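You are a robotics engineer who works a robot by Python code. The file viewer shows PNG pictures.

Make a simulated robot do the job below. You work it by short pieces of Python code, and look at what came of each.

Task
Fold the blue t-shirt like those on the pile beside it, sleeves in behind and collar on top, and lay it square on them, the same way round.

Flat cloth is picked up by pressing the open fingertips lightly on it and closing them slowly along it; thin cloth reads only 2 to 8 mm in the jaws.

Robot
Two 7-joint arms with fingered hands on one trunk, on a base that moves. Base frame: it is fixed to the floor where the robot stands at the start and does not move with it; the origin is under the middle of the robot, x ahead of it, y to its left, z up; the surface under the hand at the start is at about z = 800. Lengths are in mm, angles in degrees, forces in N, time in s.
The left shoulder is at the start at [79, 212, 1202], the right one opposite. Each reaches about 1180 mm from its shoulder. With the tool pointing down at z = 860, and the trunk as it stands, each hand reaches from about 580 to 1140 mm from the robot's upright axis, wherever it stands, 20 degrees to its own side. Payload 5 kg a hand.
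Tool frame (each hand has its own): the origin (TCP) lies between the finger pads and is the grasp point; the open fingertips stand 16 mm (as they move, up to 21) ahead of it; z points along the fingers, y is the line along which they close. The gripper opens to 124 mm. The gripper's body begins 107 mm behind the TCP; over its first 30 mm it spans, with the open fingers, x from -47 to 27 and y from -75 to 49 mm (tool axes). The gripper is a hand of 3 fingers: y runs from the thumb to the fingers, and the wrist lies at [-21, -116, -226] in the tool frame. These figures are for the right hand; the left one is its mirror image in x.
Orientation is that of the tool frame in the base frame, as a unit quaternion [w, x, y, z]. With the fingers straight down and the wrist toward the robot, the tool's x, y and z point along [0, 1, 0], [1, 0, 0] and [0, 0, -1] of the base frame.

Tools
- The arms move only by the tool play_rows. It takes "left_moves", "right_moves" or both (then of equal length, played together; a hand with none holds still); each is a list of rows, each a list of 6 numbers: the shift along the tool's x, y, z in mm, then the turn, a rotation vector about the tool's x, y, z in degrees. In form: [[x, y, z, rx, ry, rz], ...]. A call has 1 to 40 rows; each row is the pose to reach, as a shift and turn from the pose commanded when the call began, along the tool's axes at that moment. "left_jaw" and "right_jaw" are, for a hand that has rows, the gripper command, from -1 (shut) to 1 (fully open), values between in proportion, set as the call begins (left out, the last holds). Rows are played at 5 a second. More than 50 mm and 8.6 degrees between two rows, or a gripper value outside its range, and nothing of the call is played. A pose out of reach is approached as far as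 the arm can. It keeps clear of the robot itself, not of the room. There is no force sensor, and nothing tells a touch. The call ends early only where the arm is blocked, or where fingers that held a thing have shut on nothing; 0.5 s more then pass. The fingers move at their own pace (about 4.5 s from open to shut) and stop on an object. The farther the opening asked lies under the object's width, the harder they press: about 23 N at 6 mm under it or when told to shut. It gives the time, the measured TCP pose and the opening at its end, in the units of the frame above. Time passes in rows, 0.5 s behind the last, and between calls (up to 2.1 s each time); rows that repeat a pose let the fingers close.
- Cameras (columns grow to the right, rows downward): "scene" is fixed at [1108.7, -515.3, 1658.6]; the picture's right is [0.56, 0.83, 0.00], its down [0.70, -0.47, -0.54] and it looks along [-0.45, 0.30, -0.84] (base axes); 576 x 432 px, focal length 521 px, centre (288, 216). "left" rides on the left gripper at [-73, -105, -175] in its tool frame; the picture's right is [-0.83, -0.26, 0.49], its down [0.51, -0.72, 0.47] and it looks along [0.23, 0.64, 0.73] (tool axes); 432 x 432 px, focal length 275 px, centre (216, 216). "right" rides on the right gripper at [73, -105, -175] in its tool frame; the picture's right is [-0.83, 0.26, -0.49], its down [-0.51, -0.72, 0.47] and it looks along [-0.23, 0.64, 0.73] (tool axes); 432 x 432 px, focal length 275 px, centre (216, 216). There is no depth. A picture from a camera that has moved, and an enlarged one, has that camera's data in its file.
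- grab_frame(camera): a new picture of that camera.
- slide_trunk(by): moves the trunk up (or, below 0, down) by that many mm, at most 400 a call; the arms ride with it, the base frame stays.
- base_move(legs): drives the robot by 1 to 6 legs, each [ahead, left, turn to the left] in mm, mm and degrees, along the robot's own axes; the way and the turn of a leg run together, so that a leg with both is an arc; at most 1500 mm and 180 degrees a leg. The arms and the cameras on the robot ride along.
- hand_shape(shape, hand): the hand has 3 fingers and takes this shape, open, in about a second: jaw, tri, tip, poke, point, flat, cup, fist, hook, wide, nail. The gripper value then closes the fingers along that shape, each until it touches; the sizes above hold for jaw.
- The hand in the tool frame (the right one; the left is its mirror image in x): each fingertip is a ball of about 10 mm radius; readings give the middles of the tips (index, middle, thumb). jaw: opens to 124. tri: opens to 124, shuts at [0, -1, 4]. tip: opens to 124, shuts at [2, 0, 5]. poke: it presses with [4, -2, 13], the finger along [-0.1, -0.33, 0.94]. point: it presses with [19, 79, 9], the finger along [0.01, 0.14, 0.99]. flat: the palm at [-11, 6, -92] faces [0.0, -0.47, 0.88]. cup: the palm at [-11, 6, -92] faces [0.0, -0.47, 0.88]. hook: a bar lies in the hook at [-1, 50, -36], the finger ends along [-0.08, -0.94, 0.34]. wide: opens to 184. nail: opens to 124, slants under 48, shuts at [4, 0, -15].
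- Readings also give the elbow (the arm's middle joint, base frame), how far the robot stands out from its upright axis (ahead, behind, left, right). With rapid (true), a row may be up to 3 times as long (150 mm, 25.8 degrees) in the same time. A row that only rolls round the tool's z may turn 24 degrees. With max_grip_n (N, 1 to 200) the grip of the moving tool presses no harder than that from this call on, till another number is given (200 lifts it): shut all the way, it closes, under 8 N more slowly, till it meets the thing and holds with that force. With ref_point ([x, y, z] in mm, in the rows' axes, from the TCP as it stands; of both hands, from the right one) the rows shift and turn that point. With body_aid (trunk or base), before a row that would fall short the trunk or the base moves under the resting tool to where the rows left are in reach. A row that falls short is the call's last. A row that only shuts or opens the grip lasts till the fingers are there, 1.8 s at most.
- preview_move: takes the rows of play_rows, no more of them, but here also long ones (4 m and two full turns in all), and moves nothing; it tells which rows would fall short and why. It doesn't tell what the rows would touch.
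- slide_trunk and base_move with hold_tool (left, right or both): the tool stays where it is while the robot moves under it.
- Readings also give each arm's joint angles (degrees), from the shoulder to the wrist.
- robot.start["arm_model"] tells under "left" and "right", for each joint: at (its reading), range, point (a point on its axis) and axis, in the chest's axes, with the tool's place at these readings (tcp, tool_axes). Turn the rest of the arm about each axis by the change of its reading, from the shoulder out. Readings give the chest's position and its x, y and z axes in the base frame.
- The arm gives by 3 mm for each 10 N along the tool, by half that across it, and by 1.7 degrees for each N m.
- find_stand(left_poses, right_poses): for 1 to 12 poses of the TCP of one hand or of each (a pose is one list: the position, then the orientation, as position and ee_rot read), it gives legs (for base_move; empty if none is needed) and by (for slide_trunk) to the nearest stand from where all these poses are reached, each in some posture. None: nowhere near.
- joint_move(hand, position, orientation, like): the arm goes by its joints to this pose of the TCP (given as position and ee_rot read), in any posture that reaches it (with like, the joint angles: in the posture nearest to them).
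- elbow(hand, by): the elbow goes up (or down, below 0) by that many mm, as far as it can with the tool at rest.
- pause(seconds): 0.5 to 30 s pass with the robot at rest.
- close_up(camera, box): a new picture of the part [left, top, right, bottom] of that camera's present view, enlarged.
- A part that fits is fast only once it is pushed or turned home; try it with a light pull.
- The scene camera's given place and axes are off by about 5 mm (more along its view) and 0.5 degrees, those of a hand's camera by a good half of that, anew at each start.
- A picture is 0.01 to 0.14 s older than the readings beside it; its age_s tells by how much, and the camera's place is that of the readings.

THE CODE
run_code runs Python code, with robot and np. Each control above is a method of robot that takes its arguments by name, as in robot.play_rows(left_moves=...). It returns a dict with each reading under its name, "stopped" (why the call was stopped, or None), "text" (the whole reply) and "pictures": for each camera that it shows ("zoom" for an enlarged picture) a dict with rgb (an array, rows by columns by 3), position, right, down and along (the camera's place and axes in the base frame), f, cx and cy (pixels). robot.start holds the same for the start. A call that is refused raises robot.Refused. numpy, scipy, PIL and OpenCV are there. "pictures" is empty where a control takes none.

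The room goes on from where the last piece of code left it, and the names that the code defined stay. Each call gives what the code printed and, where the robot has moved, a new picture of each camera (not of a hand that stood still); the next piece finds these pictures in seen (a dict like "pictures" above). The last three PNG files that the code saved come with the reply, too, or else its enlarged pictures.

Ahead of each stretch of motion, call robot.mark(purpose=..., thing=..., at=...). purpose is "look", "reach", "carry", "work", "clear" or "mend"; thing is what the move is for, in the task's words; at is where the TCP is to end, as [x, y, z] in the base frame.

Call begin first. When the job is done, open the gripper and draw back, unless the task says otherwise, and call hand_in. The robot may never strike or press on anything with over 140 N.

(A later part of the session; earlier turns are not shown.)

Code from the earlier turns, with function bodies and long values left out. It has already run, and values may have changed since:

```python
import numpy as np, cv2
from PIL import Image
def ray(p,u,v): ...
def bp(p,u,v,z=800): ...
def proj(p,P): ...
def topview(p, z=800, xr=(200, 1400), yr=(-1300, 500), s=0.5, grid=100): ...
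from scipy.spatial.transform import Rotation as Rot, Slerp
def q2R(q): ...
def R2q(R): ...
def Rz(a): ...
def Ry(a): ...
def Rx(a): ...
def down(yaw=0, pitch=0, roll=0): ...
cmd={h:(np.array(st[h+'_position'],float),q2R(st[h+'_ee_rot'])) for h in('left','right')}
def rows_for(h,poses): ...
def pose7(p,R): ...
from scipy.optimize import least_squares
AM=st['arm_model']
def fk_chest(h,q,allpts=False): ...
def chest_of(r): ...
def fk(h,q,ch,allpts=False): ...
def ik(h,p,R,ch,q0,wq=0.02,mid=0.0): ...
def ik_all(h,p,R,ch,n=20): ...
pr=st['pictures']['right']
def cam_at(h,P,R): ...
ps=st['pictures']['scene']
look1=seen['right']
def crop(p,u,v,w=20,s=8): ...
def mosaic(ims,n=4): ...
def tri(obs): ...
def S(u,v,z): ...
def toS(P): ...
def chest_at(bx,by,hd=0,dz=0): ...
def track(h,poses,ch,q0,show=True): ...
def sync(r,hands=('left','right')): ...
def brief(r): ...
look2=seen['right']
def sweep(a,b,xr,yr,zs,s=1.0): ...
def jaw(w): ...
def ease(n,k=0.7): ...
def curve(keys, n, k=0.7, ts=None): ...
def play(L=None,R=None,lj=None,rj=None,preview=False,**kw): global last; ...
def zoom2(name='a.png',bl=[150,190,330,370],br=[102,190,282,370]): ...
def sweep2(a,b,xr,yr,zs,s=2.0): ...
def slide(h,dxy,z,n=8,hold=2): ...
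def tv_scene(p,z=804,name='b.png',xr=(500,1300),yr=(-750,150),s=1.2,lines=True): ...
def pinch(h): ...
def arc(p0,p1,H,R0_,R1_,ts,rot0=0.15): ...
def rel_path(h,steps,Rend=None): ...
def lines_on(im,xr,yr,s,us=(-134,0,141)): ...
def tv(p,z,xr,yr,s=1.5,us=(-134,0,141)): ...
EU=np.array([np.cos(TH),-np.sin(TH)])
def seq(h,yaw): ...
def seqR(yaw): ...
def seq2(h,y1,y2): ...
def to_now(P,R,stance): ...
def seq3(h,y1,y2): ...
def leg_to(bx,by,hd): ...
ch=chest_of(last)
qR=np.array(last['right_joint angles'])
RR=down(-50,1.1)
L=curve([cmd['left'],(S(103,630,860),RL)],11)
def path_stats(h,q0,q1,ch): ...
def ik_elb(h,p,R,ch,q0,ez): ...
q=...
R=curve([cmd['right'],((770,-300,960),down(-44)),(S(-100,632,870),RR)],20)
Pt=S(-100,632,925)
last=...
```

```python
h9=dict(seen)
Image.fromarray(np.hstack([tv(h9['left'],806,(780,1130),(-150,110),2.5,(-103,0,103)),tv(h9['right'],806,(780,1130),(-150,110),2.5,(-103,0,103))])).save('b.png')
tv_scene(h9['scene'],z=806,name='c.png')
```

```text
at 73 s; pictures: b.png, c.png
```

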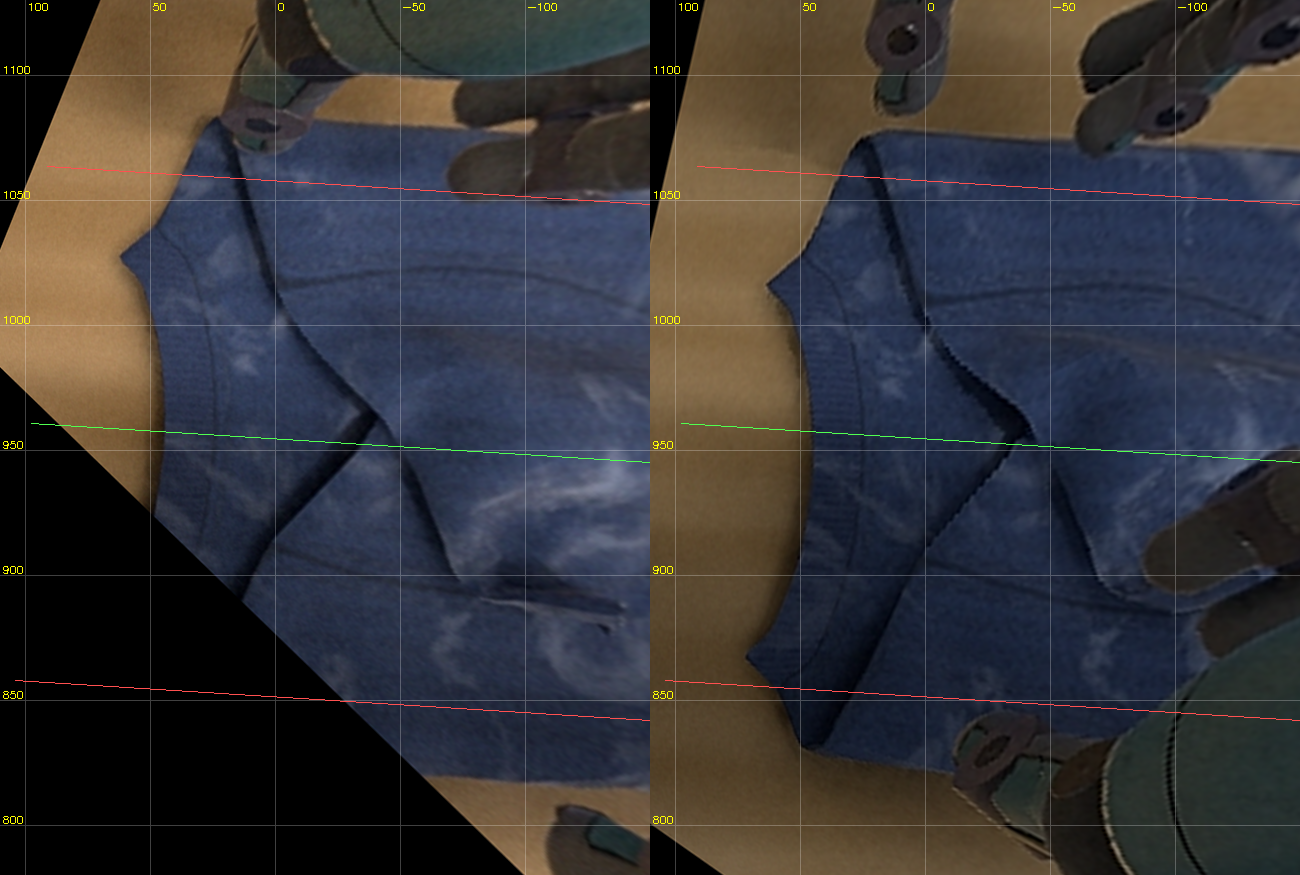

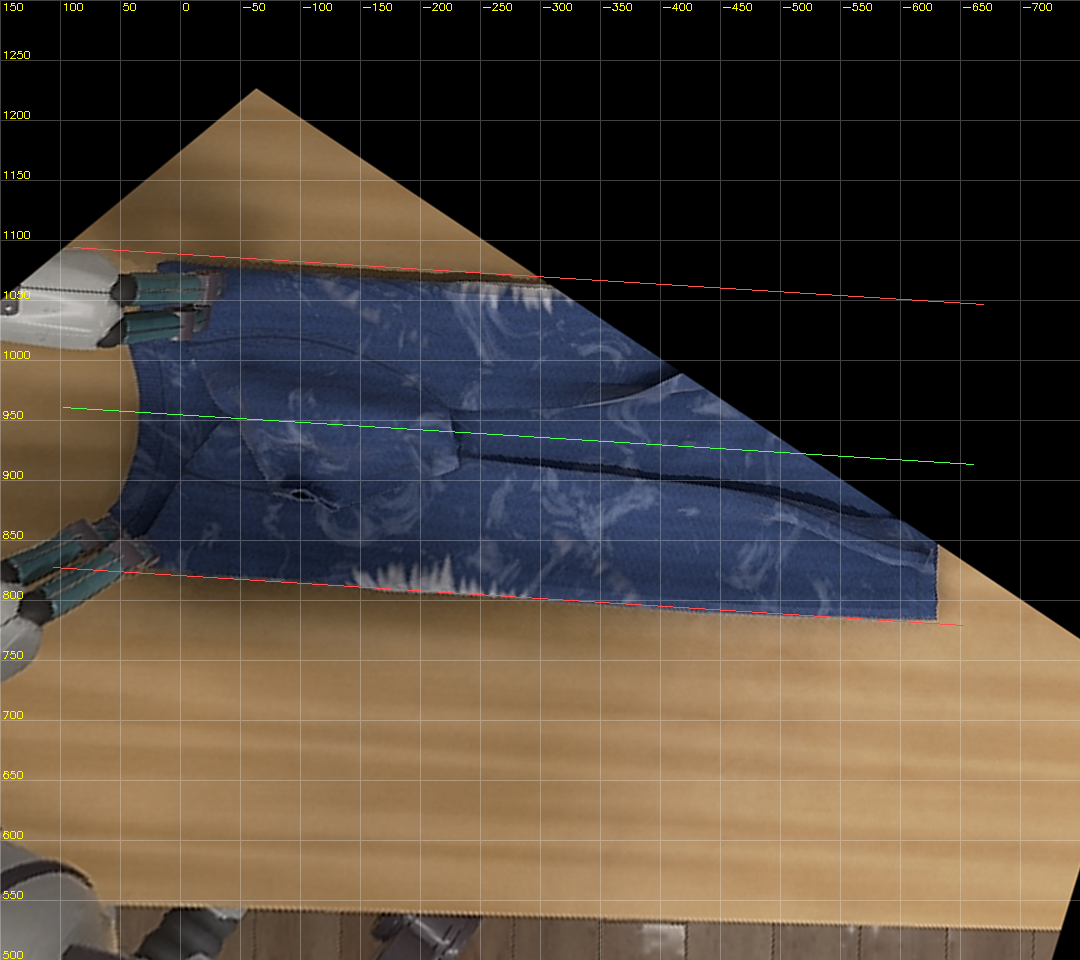

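```python
def hd2(y): return np.array([np.cos(np.radians(y)),np.sin(np.radians(y))])
PIN=np.array([0,-5,4.5])
def plan_half(yR):
    RL=down(-97,1.1); RR=down(yR,1.1)
    gL=np.r_[np.array([1064,25])+33.5*hd2(-97),812.3]; gR=np.r_[np.array([841,45])+34*hd2(yR),812.3]
    cL=gL+np.r_[27*hd2(-97),0]; cR=gR+np.r_[27*hd2(yR),0]
    pL=cL+RL@PIN+[0,0,3]; pR=cR+RR@PIN+[0,0,3]
    vf=345
    eL=S(toS(pL)[0],2*vf-toS(pL)[1],838); eR=S(toS(pR)[0],2*vf-toS(pR)[1],838)
    ts=ease(30,0.5); M=Rot.from_rotvec(np.r_[EU,0]*np.radians(-12)).as_matrix()
    M=M if (M@RL)[1,2]>0 else M.T
    return gL,gR,RL,RR,cL,cR,arc(pL,eL,205,RL,M@RL,ts),arc(pR,eR,215,RR,M@RR,ts)
for yR in(-55,-62,-68):
    gL,gR,RL,RR,cL,cR,AL,AR=plan_half(yR); print(yR,gL.round(),gR.round(),toS(cL).round(),toS(cR).round())
    t=robot.preview_move(left_moves=rows_for('left',[(gL,RL),(cL,RL)]+AL),right_moves=rows_for('right',[(gR,RR),(cR,RR)]+AR))['text']; print(t)
    print(np.round(track('right',[(gR,RR)]+AR[::5],chest_of(last),last['right_joint angles'],show=False))[:,2])
```

```text
-55 [1060.   -8.  812.] [861.  17. 812.] [104. 604.] [-78. 622.]
every row is in reach
left fingertips at the last pose, as now bent (base frame): [[1011.0, -592.0, 830.0], [1035.0, -593.0, 830.0], [1028.0, -527.0, 844.0]]
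right fingertips at the last pose, as now bent (base frame): [[866.0, -588.0, 833.0], [847.0, -601.0, 830.0], [821.0, -539.0, 843.0]]
[ 9. 11. 15. 20. 25. 34. 41.]
-62 [1060.   -8.  812.] [857.  15. 812.] [104. 604.] [-84. 618.]
every row is in reach
left fingertips at the last pose, as now bent (base frame): [[1011.0, -592.0, 830.0], [1035.0, -593.0, 830.0], [1028.0, -527.0, 844.0]]
right fingertips at the last pose, as now bent (base frame): [[857.0, -587.0, 832.0], [837.0, -598.0, 830.0], [819.0, -533.0, 843.0]]
[ 8. 10. 13. 19. 23. 30. 37.]
-68 [1060.   -8.  812.] [854.  13. 812.] [104. 604.] [-90. 615.]
every row is in reach
left fingertips at the last pose, as now bent (base frame): [[1011.0, -592.0, 830.0], [1035.0, -593.0, 830.0], [1028.0, -527.0, 844.0]]
right fingertips at the last pose, as now bent (base frame): [[849.0, -586.0, 832.0], [828.0, -595.0, 830.0], [817.0, -528.0, 843.0]]
[ 7.  9. 12. 18. 21. 28. 34.]
at 73 s; pictures: scene
```

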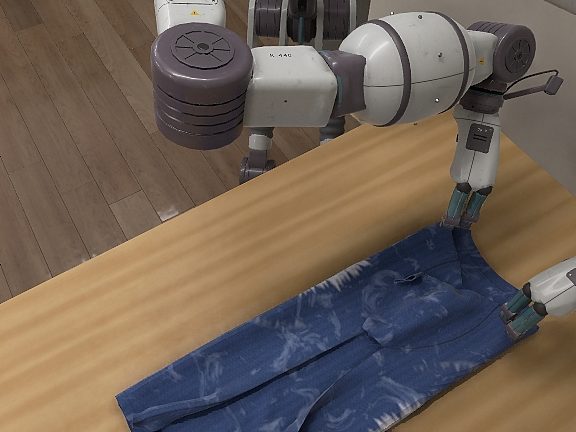

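```python
gL,gR,RL,RR,cL,cR,AL,AR=plan_half(-68)
gL[2]=gR[2]=812.8
L=curve([cmd['left'],(gL,RL)],9,k=1)
R=curve([cmd['right'],((gR[0],gR[1]-1,850),RR),(gR,RR)],9,k=1)
robot.mark(purpose='reach',thing='blue t-shirt (shoulders)',at=gR.tolist())
r=play(L,R); zoom2(bl=[150,190,350,390],br=[82,190,282,390])
```

```text
t 75.1 stopped None base [286.5, 64.5, -37.5] chest [338.1, 26.9, 1211.9]
left [1059.4   -7.6  814.3] d [-0.5  0.7  1.5] drot [-0.3 -0.1  0. ] open 46.8 q [60.0, 72.0, -37.0, 101.0, 100.0, -58.0, -46.0]
    tips [[-9.3, 33.3, 4.4], [15.1, 32.8, 5.0], [-0.1, -33.5, 3.5]] z [810.7, 810.1, 810.0]
right [853.3  13.6 816.2] d [-0.4  0.1  3.4] drot [-0.3 -0.1  0.1] open 47.0 q [107.0, -14.0, -102.0, 100.0, 54.0, -115.0, 142.0]
    tips [[8.0, 32.1, 4.9], [-14.8, 31.8, 3.6], [0.4, -34.4, 3.6]] z [812.1, 813.4, 811.8]
at 75 s; pictures: scene, right, left, a.png
```

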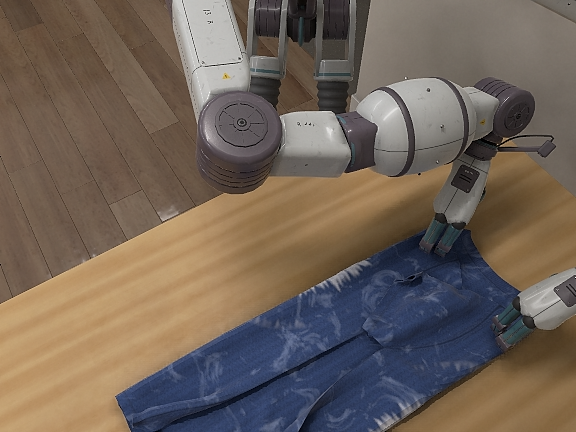

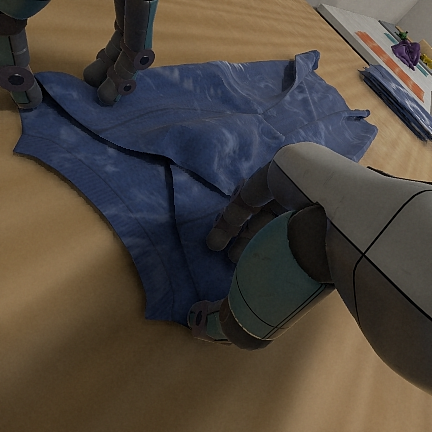

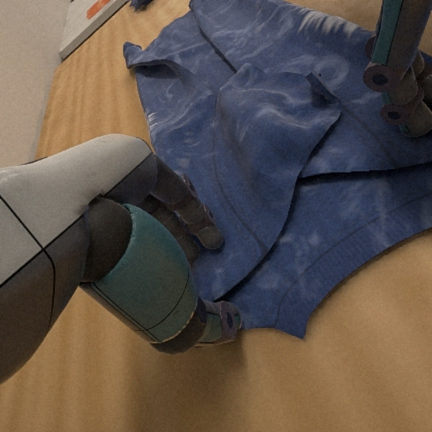

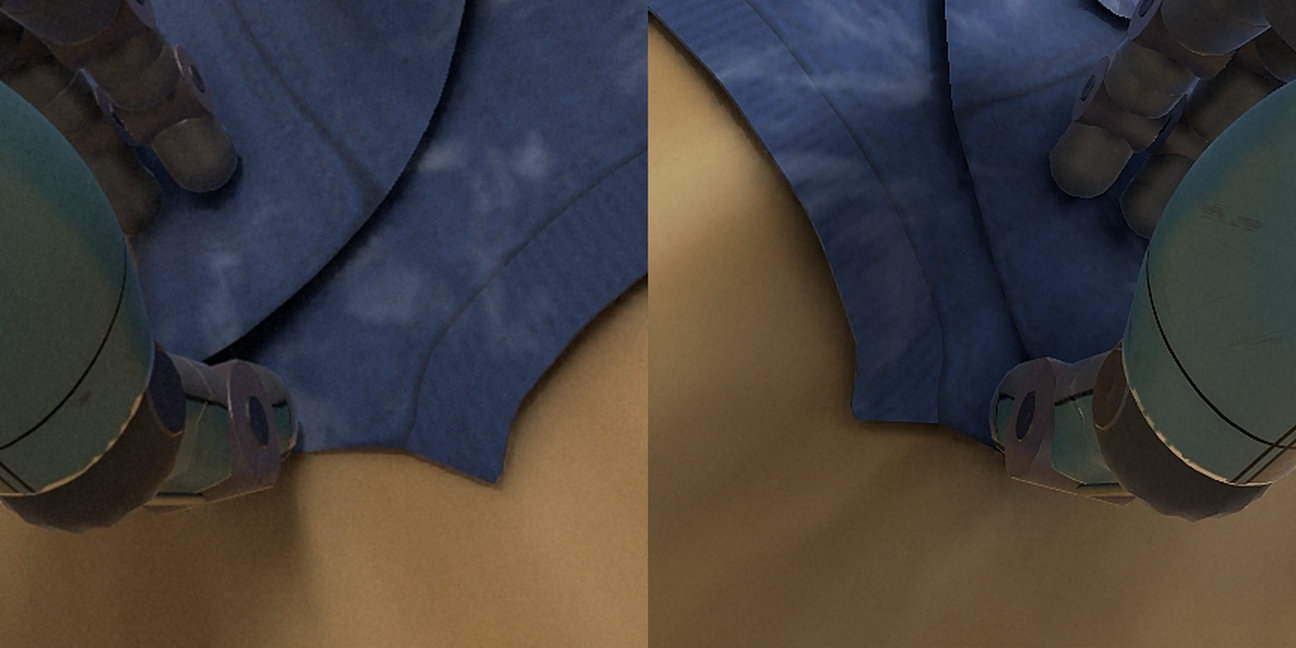

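```python
robot.mark(purpose='work',thing='blue t-shirt (pinch both shoulders)',at=cR.tolist())
r=play(slide('left',hd2(-97)*26,811.8,n=7,hold=3),slide('right',hd2(-68)*26,812.8,n=7,hold=3),-1,-1)
zoom2(bl=[150,120,432,402],br=[0,100,282,382])
```

```text
t 77.6 stopped None base [286.5, 64.5, -37.5] chest [337.7, 26.8, 1212.3]
left [1056.1  -33.3  814.2] d [-0.6  0.8  2.4] drot [-0.3 -0.1  0. ] open 0.0 q [62.0, 68.0, -38.0, 101.0, 96.0, -60.0, -43.0]
    tips [[-7.9, 4.2, 4.1], [16.4, 5.9, 4.2], [-1.1, -15.8, 4.2]] z [810.2, 810.2, 809.6]
right [862.9 -11.2 816.8] d [-0.6 -0.6  4. ] drot [-0.  -0.1  0.1] open 0.0 q [107.0, -11.0, -101.0, 100.0, 52.0, -115.0, 139.0]
    tips [[10.4, 4.0, 5.6], [-16.3, 4.9, 4.0], [1.5, -14.6, 4.5]] z [811.3, 812.9, 812.0]
at 78 s; pictures: scene, right, left, a.png
```

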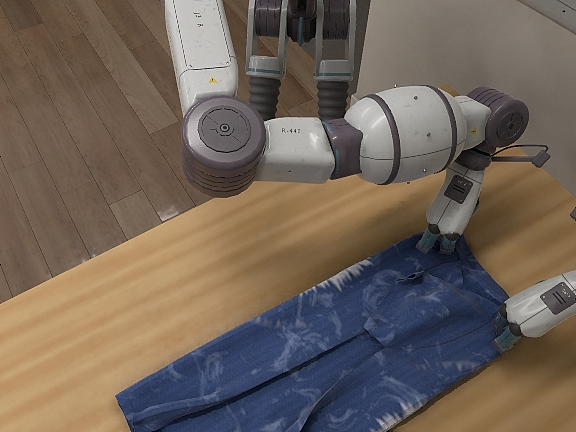

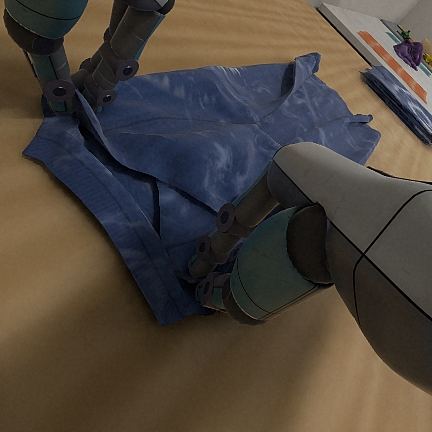

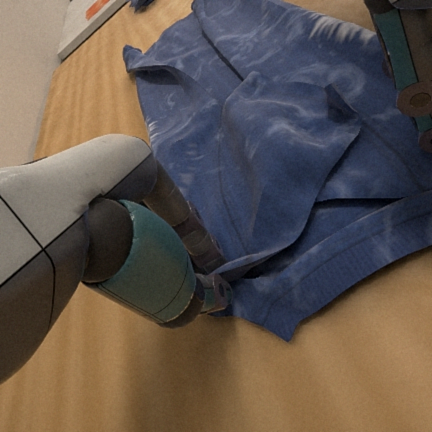

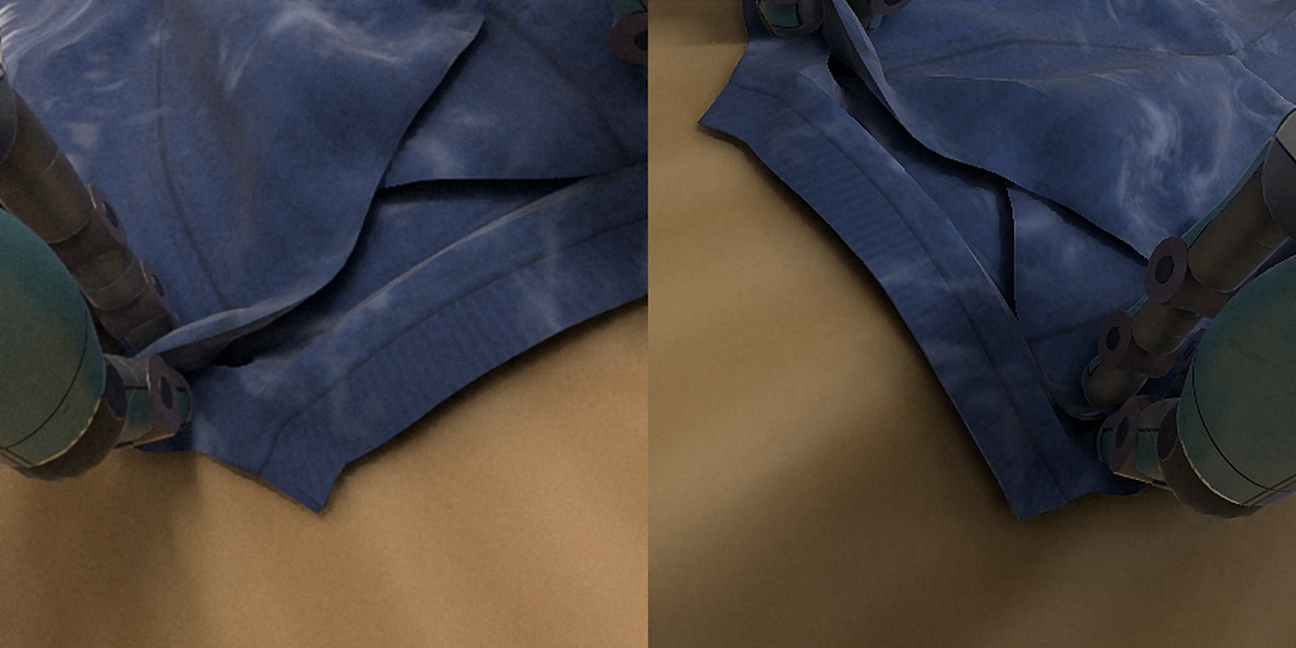

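```python
pL,pR=pinch('left'),pinch('right'); pL[2]+=2.5; pR[2]+=4; print(toS(pL),toS(pR))
vf=345
eL=S(toS(pL)[0]+1,2*vf-toS(pL)[1],840); eR=S(toS(pR)[0]-2,2*vf-toS(pR)[1],840)
ts=ease(30,0.5); M=Rot.from_rotvec(np.r_[EU,0]*np.radians(-12)).as_matrix(); M=M if (M@RL)[1,2]>0 else M.T
AL=arc(pL,eL,205,RL,M@RL,ts); AR=arc(pR,eR,212,RR,M@RR,ts)
robot.mark(purpose='work',thing='blue t-shirt (fold collar half over onto hem half)',at=AR[-1][0].tolist())
r=play(AL[:9],AR[:9]); zoom2(bl=[150,120,432,402],br=[0,100,282,382])
```

```text
[104.27802633 609.57009439] [-92.49792754 620.34004209]
t 80.9 stopped None base [286.5, 64.5, -37.5] chest [338.9, 27.1, 1215.8]
left [1051.9 -112.9  965.4] d [-0.   0.4  0.3] drot [-0.1 -0.2  0.1] open 0.0 q [80.0, 61.0, -39.0, 102.0, 92.0, -75.0, -28.0]
    tips [[-6.4, 5.3, 5.0], [15.2, 3.5, 3.3], [0.8, -15.0, 4.5]] z [960.4, 962.1, 961.0]
right [857.5 -93.9 972.2] d [-0.5 -0.8  0. ] drot [-0.3  0.2  0. ] open 0.0 q [126.0, -1.0, -96.0, 110.0, 70.0, -111.0, 138.0]
    tips [[14.9, 0.4, 3.1], [-16.3, 4.9, 4.0], [-0.7, -12.4, 4.7]] z [969.2, 968.1, 967.5]
at 81 s; pictures: scene, right, left, a.png
```

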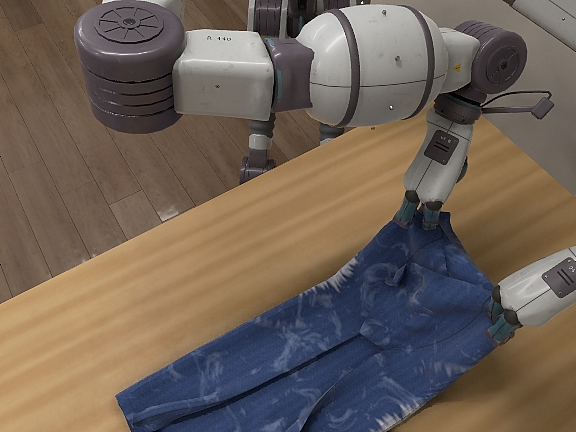

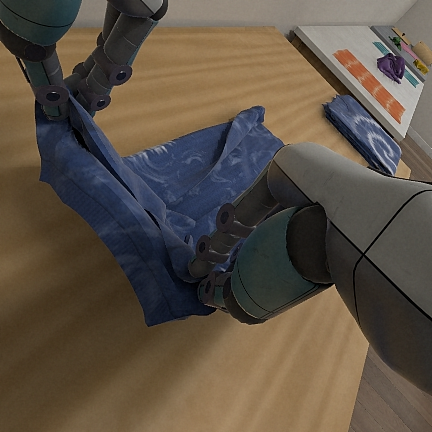

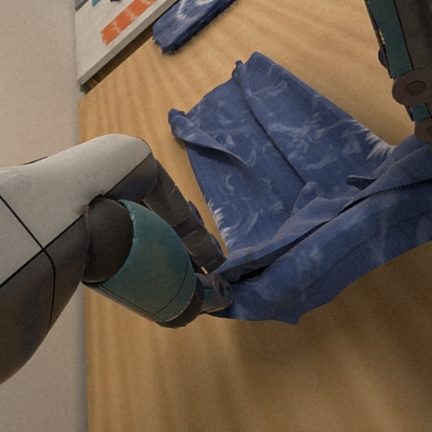

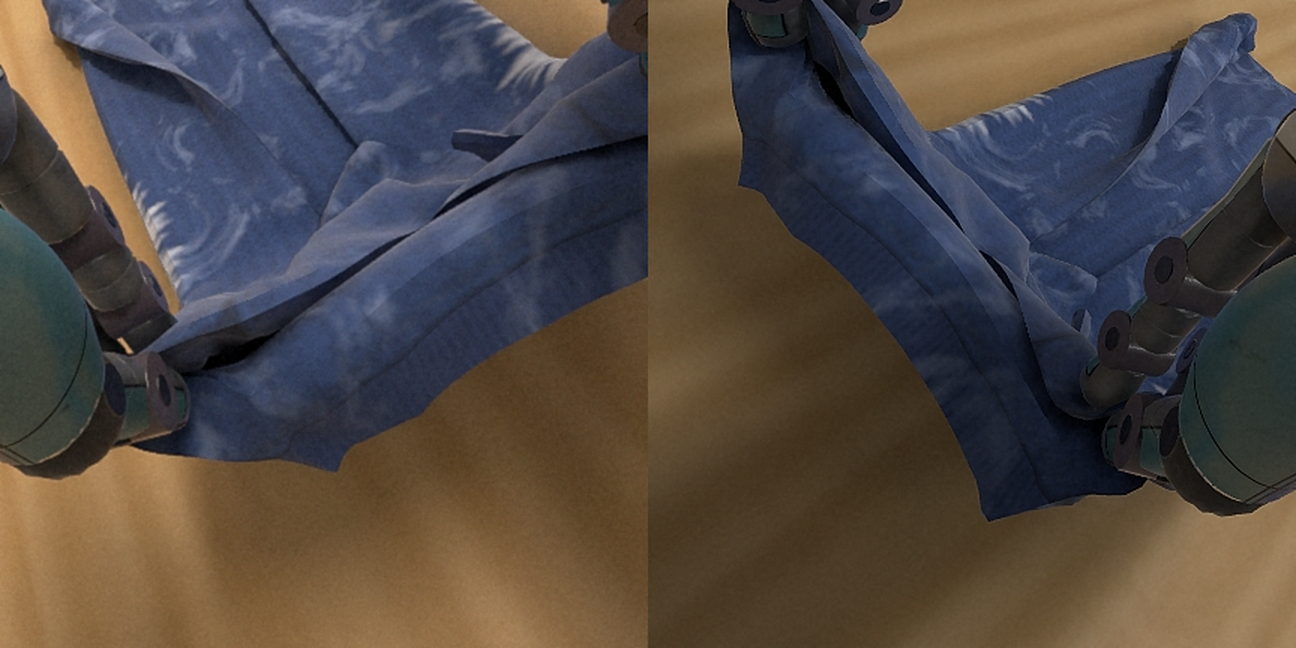

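```python
r=play(AL[9:24],AR[9:24])
h10={k:robot.grab_frame(camera=k)['pictures'][k] for k in('left','right','scene')}
def tvv(p,z,xr,yr,s=1.5,vs=(0,330)):
    im=tv(p,z,xr,yr,s,(-130,0,130))
    def px(P): return (int(round((yr[1]-P[1])*s)),int(round((xr[1]-P[0])*s)))
    for v in vs: cv2.line(im,px(S(-160,v,0)),px(S(160,v,0)),(255,255,0),1)
    return im
Image.fromarray(np.hstack([tvv(h10[k],812,(720,1120),(-700,-220),1.3) for k in('scene','left','right')])).save('b.png')
print(toS(pinch('left')),toS(pinch('right')),pinch('left')[2])
```

```text
t 85.3 stopped None base [286.5, 64.5, -37.5] chest [339.4, 26.9, 1212.7]
left [1026.1 -534.8  933.5] d [-0.1  0.2 -0.4] drot [-0.1  0.1 -0. ] open 0.0 q [105.0, 10.0, -56.0, 50.0, 71.0, -77.0, -27.0]
    tips [[-6.4, 5.3, 5.0], [15.1, 3.9, 3.1], [0.8, -15.0, 4.5]] z [927.8, 929.7, 931.3]
right [ 828.9 -531.7  937.5] d [0.1 0.1 0.3] drot [-0.1 -0.1 -0.2] open 0.0 q [130.0, 41.0, -107.0, 104.0, 65.0, -77.0, 100.0]
    tips [[14.9, 0.4, 3.1], [-16.3, 4.9, 4.0], [-0.7, -12.4, 4.7]] z [935.5, 931.7, 934.5]
[105.22512597 108.42161128] [-94.39212683  98.79113177] 930.1695451538684
at 86 s; pictures: scene, right, left, b.png
```

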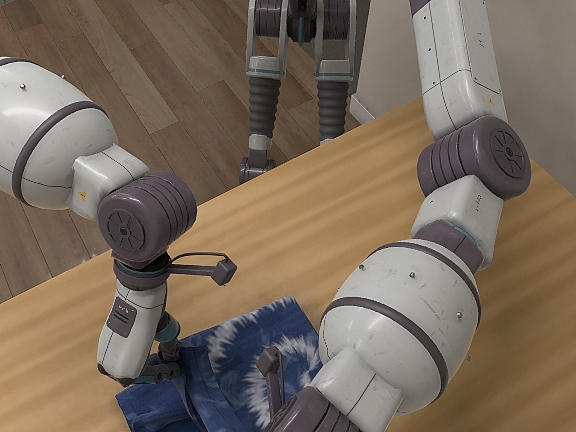

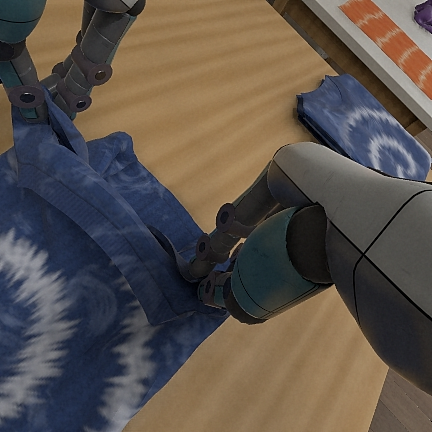

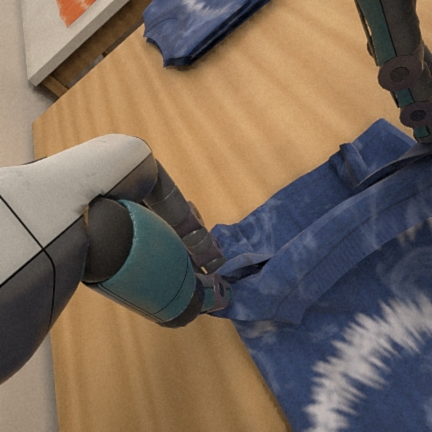

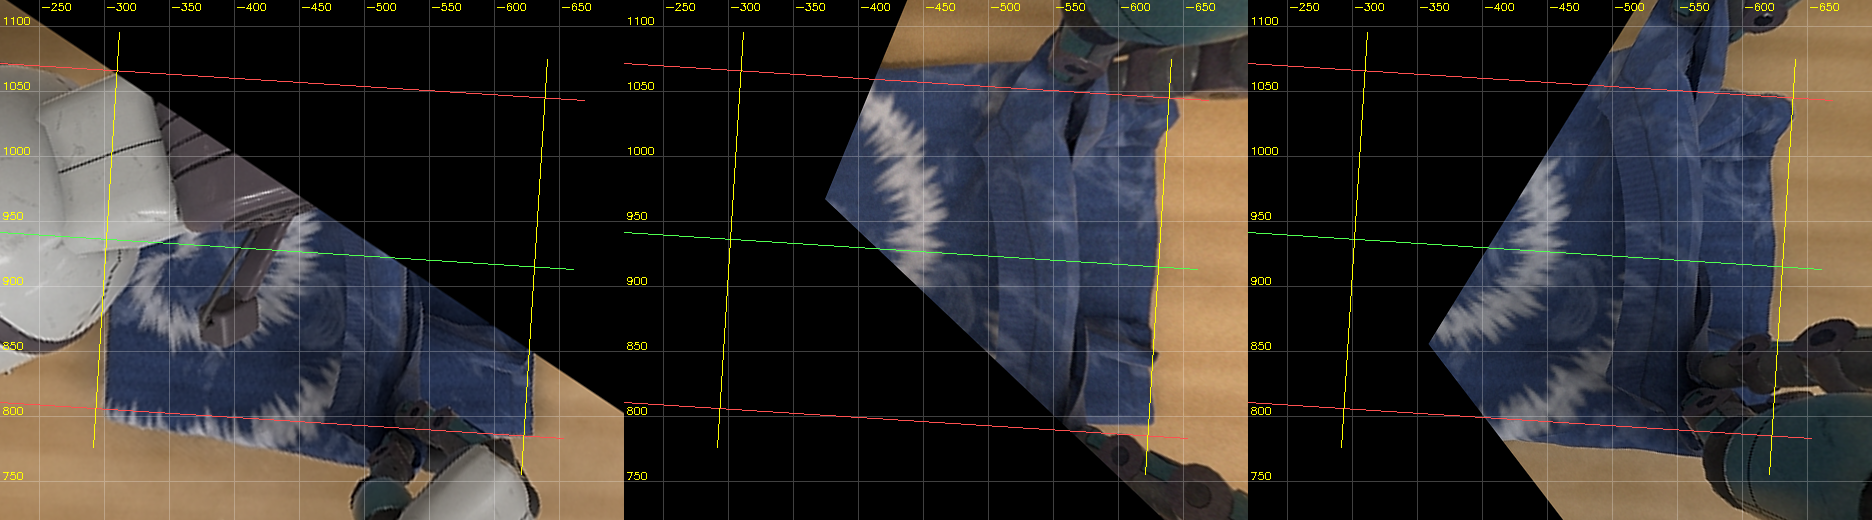

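```python
r=play(AL[24:],AR[24:])
za=robot.grab_frame(camera='right')['pictures']['right']
steps=[(0,-1,0),(0,-4,0),(0,-8,0.5),(0,-13,1),(0,-19,2),(0,-26,4),(0,-35,8),(0,-45,16),(0,-53,32),(0,-56,55),(0,-54,80),(0,-50,96)]
L=rel_path('left',steps,RL); R=rel_path('right',steps,RR)
t=play(L,R,preview=True)
if 'short' not in t:
    robot.mark(purpose='clear',thing='blue t-shirt (shoulders)',at=R[-1][0].tolist())
    r=play(L,R,jaw(46),jaw(46))
h11={k:robot.grab_frame(camera=k)['pictures'][k] for k in('left','right','scene')}
Image.fromarray(np.hstack([tvv(h11[k],815,(720,1120),(-700,-220),1.3) for k in('scene','left','right')])).save('b.png')
Image.fromarray(za['rgb']).save('a.png')
```

```text
t 87.9 stopped None base [286.5, 64.5, -37.5] chest [339.1, 27.0, 1212.4]
left [1024.6 -562.7  843.8] d [0.1 0.4 0.3] drot [-0.  -0.2 -0. ] open 0.0 q [103.0, 2.0, -59.0, 36.0, 71.0, -71.0, -34.0]
    tips [[-6.4, 5.3, 5.0], [15.1, 3.9, 3.1], [0.8, -15.0, 4.5]] z [838.0, 839.9, 842.2]
right [ 826.6 -560.9  843.7] d [-0.2  0.1  0.1] drot [-0.   0.1  0.2] open 0.0 q [123.0, 42.0, -109.0, 99.0, 61.0, -70.0, 98.0]
    tips [[14.9, 0.4, 3.1], [-16.3, 4.9, 4.0], [-0.7, -12.4, 4.7]] z [841.9, 837.5, 841.1]
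left max step 25.1 1.0
right max step 25.1 1.0
every row is in reach
left fingertips at the last pose, as now bent (base frame): [[1015.0, -617.0, 934.0], [1036.0, -618.0, 936.0], [1024.0, -598.0, 935.0]]
right fingertips at the last pose, as now bent (base frame): [[838.0, -606.0, 936.0], [811.0, -621.0, 936.0], [818.0, -600.0, 935.0]]
t 91.8 stopped None base [286.5, 64.5, -37.5] chest [338.7, 27.3, 1216.5]
left [1021.7 -612.   939. ] d [ 0.4  1.  -0.5] drot [ 0.2  0.  -0.1] open 47.5 q [105.0, 2.0, -52.0, 38.0, 72.0, -68.0, -34.0]
    tips [[-8.7, 32.8, 4.5], [15.0, 32.3, 4.8], [0.5, -33.8, 3.1]] z [935.0, 934.7, 935.4]
right [ 824.5 -610.1  939.6] d [0.8 0.8 0. ] drot [ 0.1 -0.  -0.1] open 46.6 q [130.0, 42.0, -109.0, 100.0, 56.0, -78.0, 96.0]
    tips [[8.0, 32.8, 4.4], [-15.3, 33.1, 4.8], [0.4, -33.4, 4.0]] z [935.8, 935.4, 935.0]
at 92 s; pictures: scene, right, left, b.png, a.png
```

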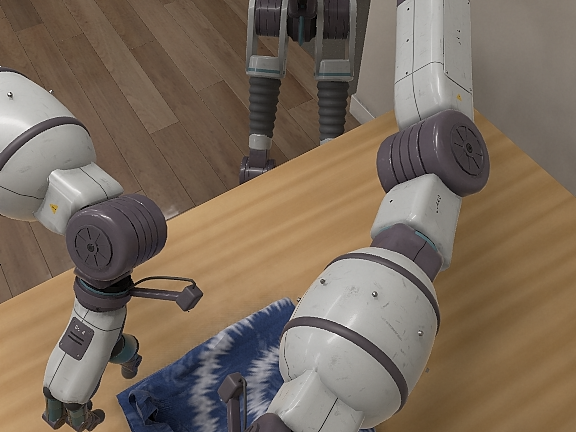

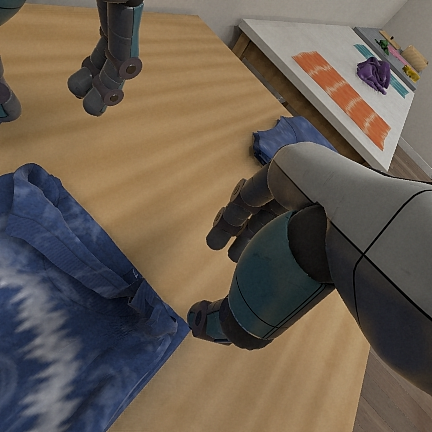

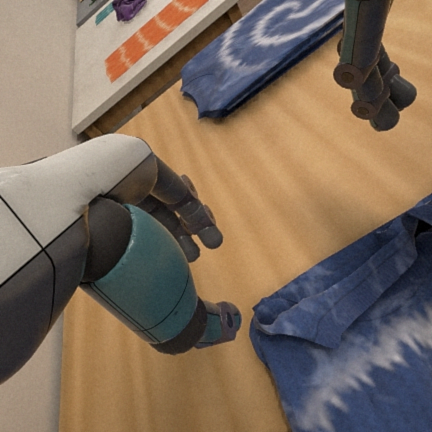

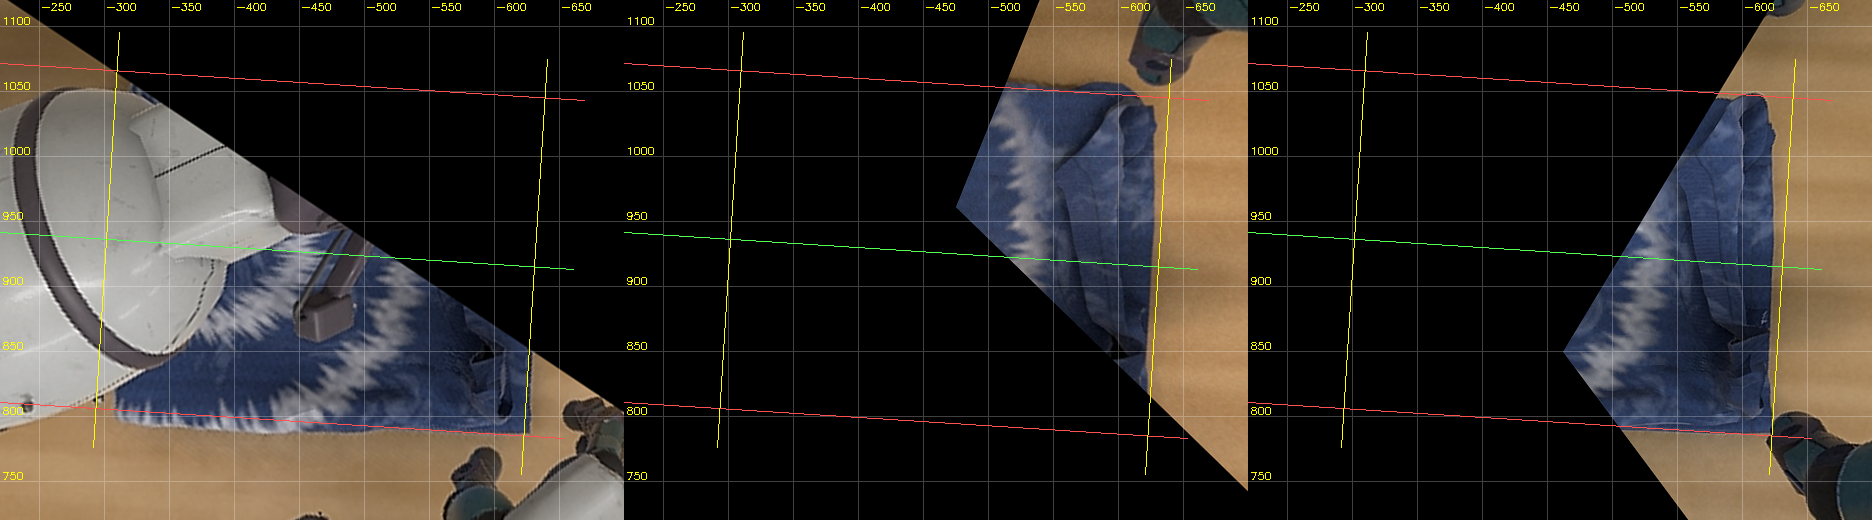

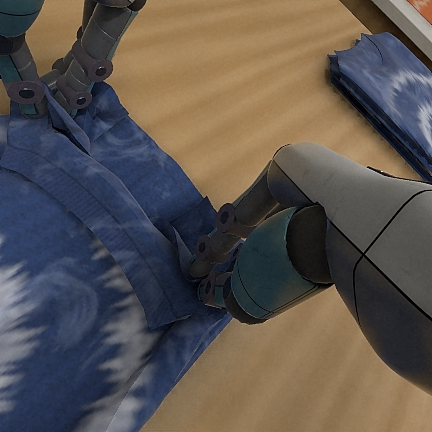

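```python
RL=down(-95,1.1); RR=down(-76,1.1)
hL=S(101,274,885); hR=S(-110,275,885)
L=curve([cmd['left'],(S(102,150,945),RL),(hL,RL)],11); R=curve([cmd['right'],(S(-102,150,945),down(-72,1.1)),(hR,RR)],11)
t=play(L+[(hL-[0,0,70],RL)],R+[(hR-[0,0,70],RR)],preview=True)
if 'short' not in t:
    robot.mark(purpose='reach',thing='folded blue t-shirt (fold edge)',at=(hR-[0,0,70]).tolist())
    r=play(L,R,jaw(52),jaw(52))
    h12={k:robot.grab_frame(camera=k)['pictures'][k] for k in('left','right','scene')}
    Image.fromarray(np.hstack([tvv(h12[k],812,(720,1120),(-680,-220),1.4,(0,315)) for k in('scene','left','right')])).save('b.png')
    Image.fromarray(np.hstack([topview(p,0,(-600,700),(-2000,-500),0.4,200) for p in(look1,look2,h11['right'],ps)])).save('c.png')
```

```text
left max step 70.0 0.5
right max step 70.0 1.0
every row is in reach
left fingertips at the last pose, as now bent (base frame): [[1021.0, -396.0, 810.0], [1046.0, -398.0, 810.0], [1036.0, -330.0, 811.0]]
right fingertips at the last pose, as now bent (base frame): [[838.0, -380.0, 811.0], [816.0, -385.0, 811.0], [814.0, -317.0, 810.0]]
t 94.6 stopped None base [286.5, 64.5, -37.5] chest [338.4, 26.9, 1216.2]
left [1032.8 -363.8  885.1] d [-0.2  0.1  0.1] drot [-0.  -0.  -0.2] open 51.8 q [87.0, 34.0, -49.0, 84.0, 74.0, -71.0, -22.0]
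    tips [[-9.7, 35.6, 5.9], [15.5, 36.1, 4.6], [-0.2, -37.3, 3.3]] z [879.9, 881.2, 881.1]
right [ 822.9 -349.3  885.6] d [0.4 0.3 0.6] drot [-0.1  0.   0. ] open 50.9 q [124.0, 23.0, -108.0, 114.0, 58.0, -99.0, 131.0]
    tips [[8.0, 35.5, 4.8], [-15.1, 35.9, 4.9], [-0.3, -36.6, 4.2]] z [881.5, 881.4, 880.7]
at 95 s; pictures: scene, right, left, b.png
```

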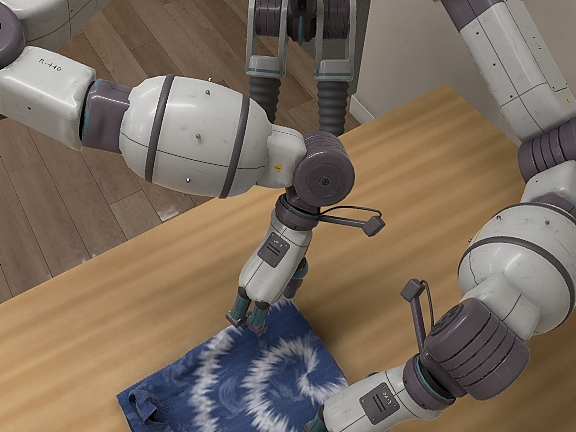

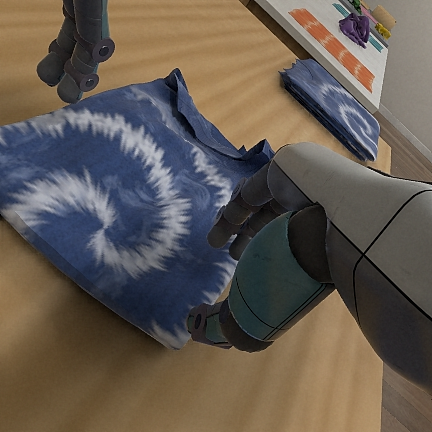

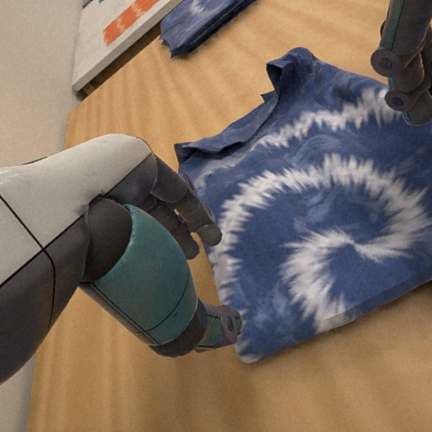

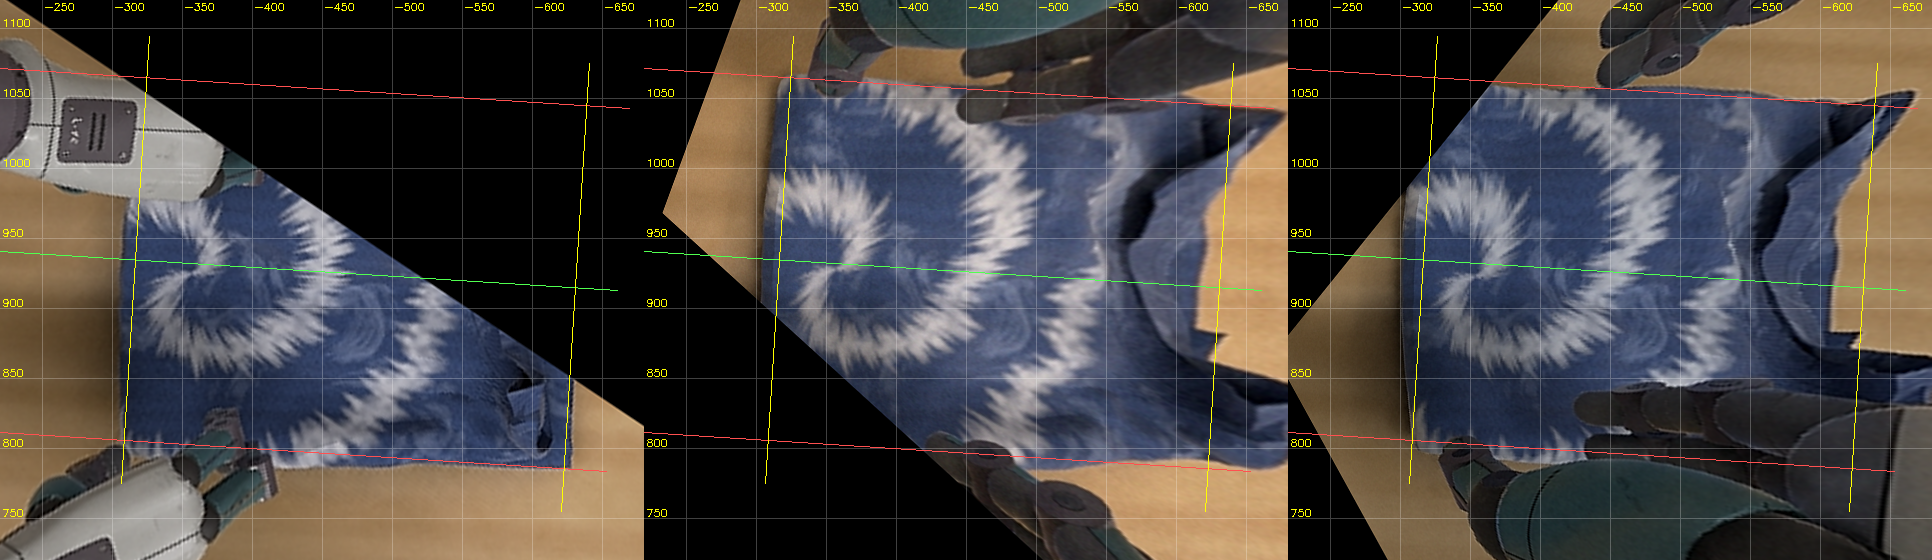

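```python
brief(last)
h12={k:robot.grab_frame(camera=k)['pictures'][k] for k in('left','right','scene')}
Image.fromarray(np.hstack([tvv(h12[k],812,(760,1100),(-440,-260),2.4,(315,)) for k in('scene','left','right')])).save('b.png')
Image.fromarray(np.hstack([topview(p,0,(-600,700),(-2000,-500),0.3,200) for p in(look1,look2,pr)])).save('d.png')
z=robot.close_up(camera='left',box=[160,30,400,220])['pictures']['zoom']
Image.fromarray(z['rgb']).resize((864,int(864*z['rgb'].shape[0]/z['rgb'].shape[1])),Image.LANCZOS).save('a.png')
```

```text
t 94.6 stopped None base [286.5, 64.5, -37.5] chest [338.4, 26.9, 1216.2]
left [1032.8 -363.8  885.1] d [-0.2  0.1  0.1] drot [-0.  -0.  -0.2] open 51.8 q [87.0, 34.0, -49.0, 84.0, 74.0, -71.0, -22.0]
    tips [[-9.7, 35.6, 5.9], [15.5, 36.1, 4.6], [-0.2, -37.3, 3.3]] z [879.9, 881.2, 881.1]
right [ 822.9 -349.3  885.6] d [0.4 0.3 0.6] drot [-0.1  0.   0. ] open 50.9 q [124.0, 23.0, -108.0, 114.0, 58.0, -99.0, 131.0]
    tips [[8.0, 35.5, 4.8], [-15.1, 35.9, 4.9], [-0.3, -36.6, 4.2]] z [881.5, 881.4, 880.7]
at 95 s; pictures: b.png, d.png, a.png
```

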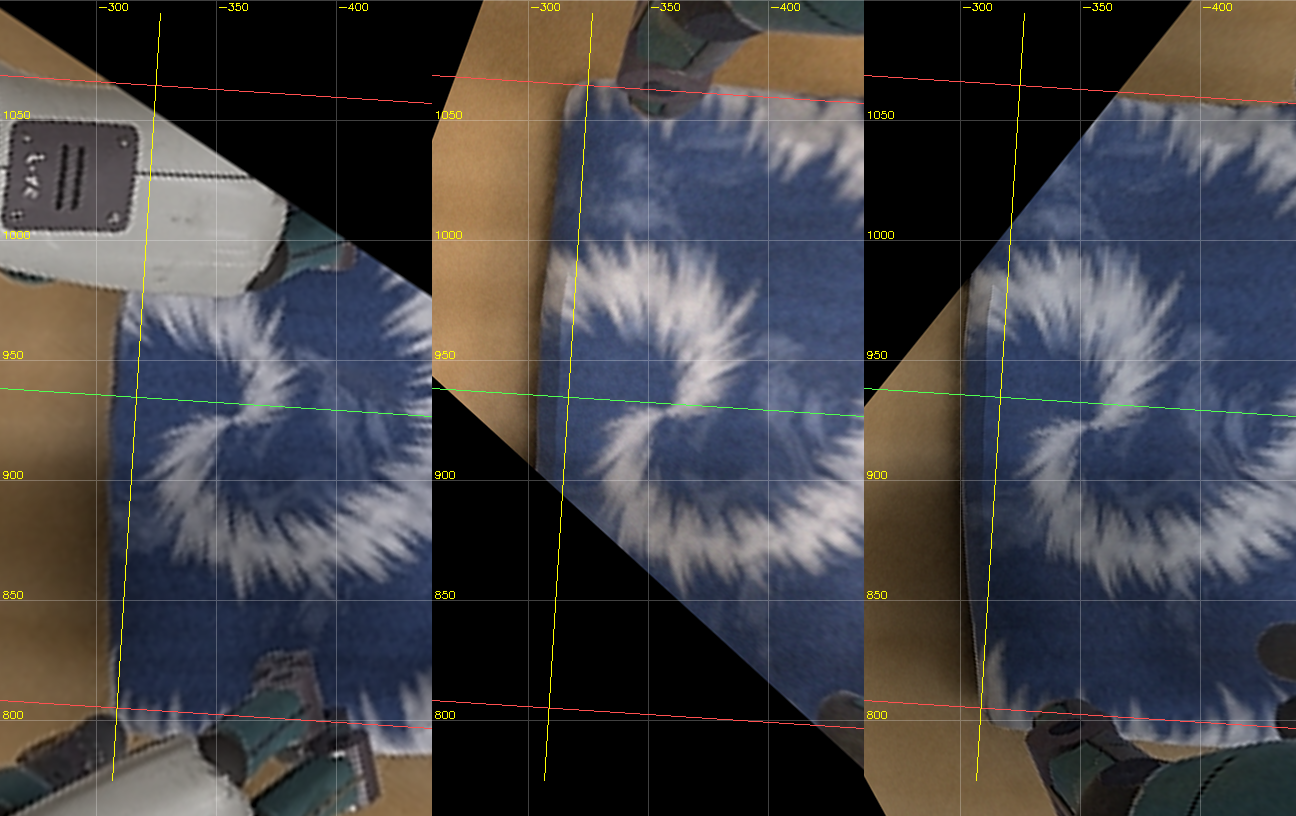

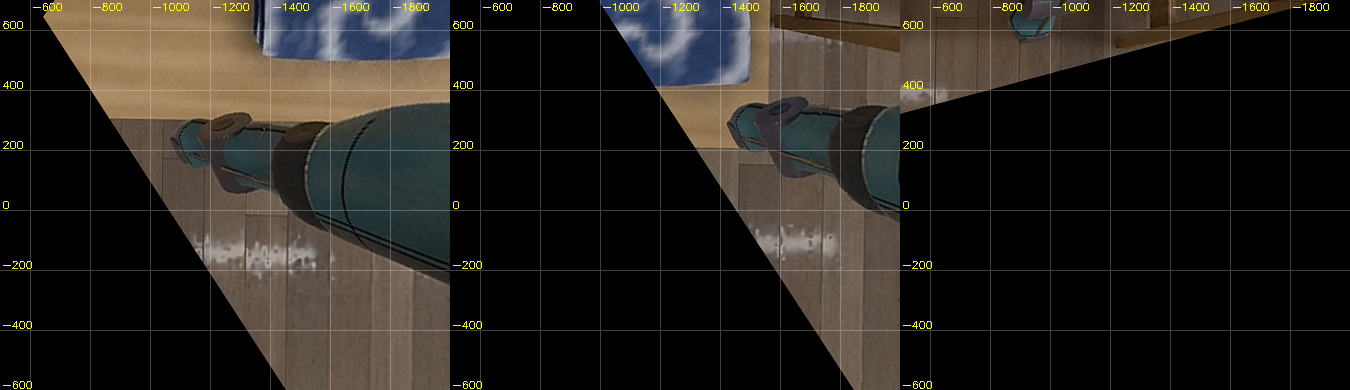

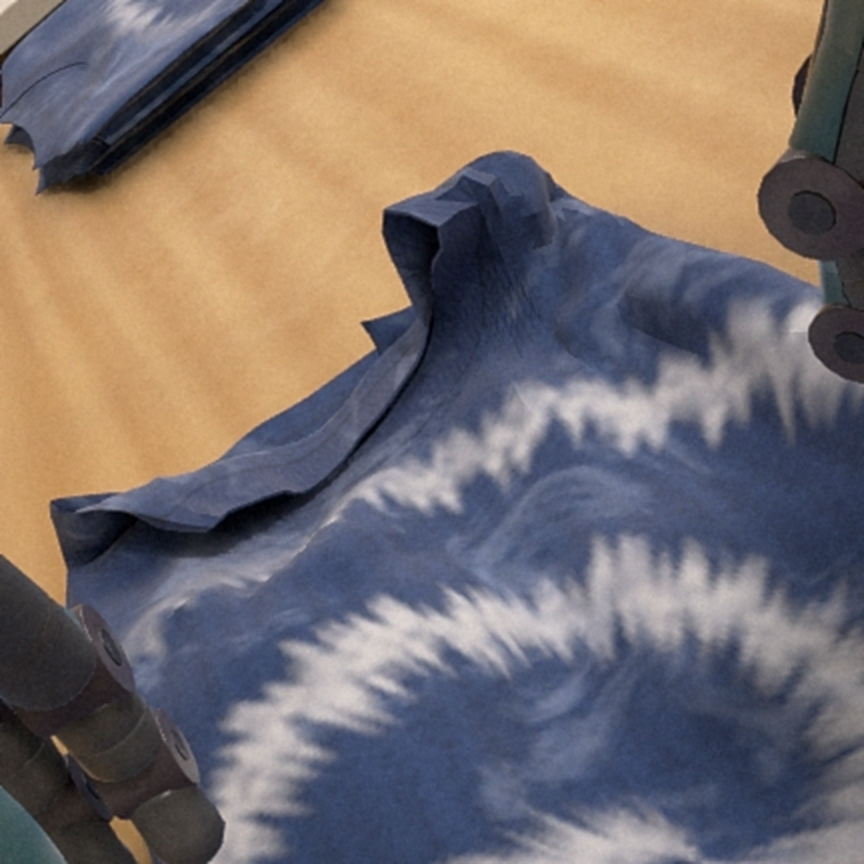

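```python
gL=np.array([1033,-360,813.5]); gR=np.array([823,-351,813.5])
robot.mark(purpose='reach',thing='folded blue t-shirt (fold edge)',at=gR.tolist())
r=play(curve([cmd['left'],(gL,RL)],8,k=1),curve([cmd['right'],(gR,RR)],8,k=1))
zoom2(bl=[150,150,400,400],br=[32,150,282,400])
```

```text
t 96.7 stopped None base [286.5, 64.5, -37.5] chest [336.8, 28.2, 1216.1]
left [1032.9 -359.8  818.9] d [-0.1  0.2  5.4] drot [-0.5 -0.1 -0.2] open 52.4 q [82.0, 33.0, -49.0, 82.0, 72.0, -66.0, -25.0]
    tips [[-9.7, 35.6, 5.9], [14.8, 35.4, 3.9], [0.4, -37.1, 4.2]] z [814.0, 816.0, 813.7]
right [ 823.1 -349.2  820.5] d [0.1 1.8 7. ] drot [ 0.2 -0.2  0. ] open 52.4 q [120.0, 22.0, -111.0, 111.0, 54.0, -96.0, 132.0]
    tips [[8.0, 35.5, 4.8], [-14.9, 34.9, 4.5], [-0.3, -35.7, 2.4]] z [816.3, 816.5, 817.5]
at 97 s; pictures: scene, right, left, a.png
```

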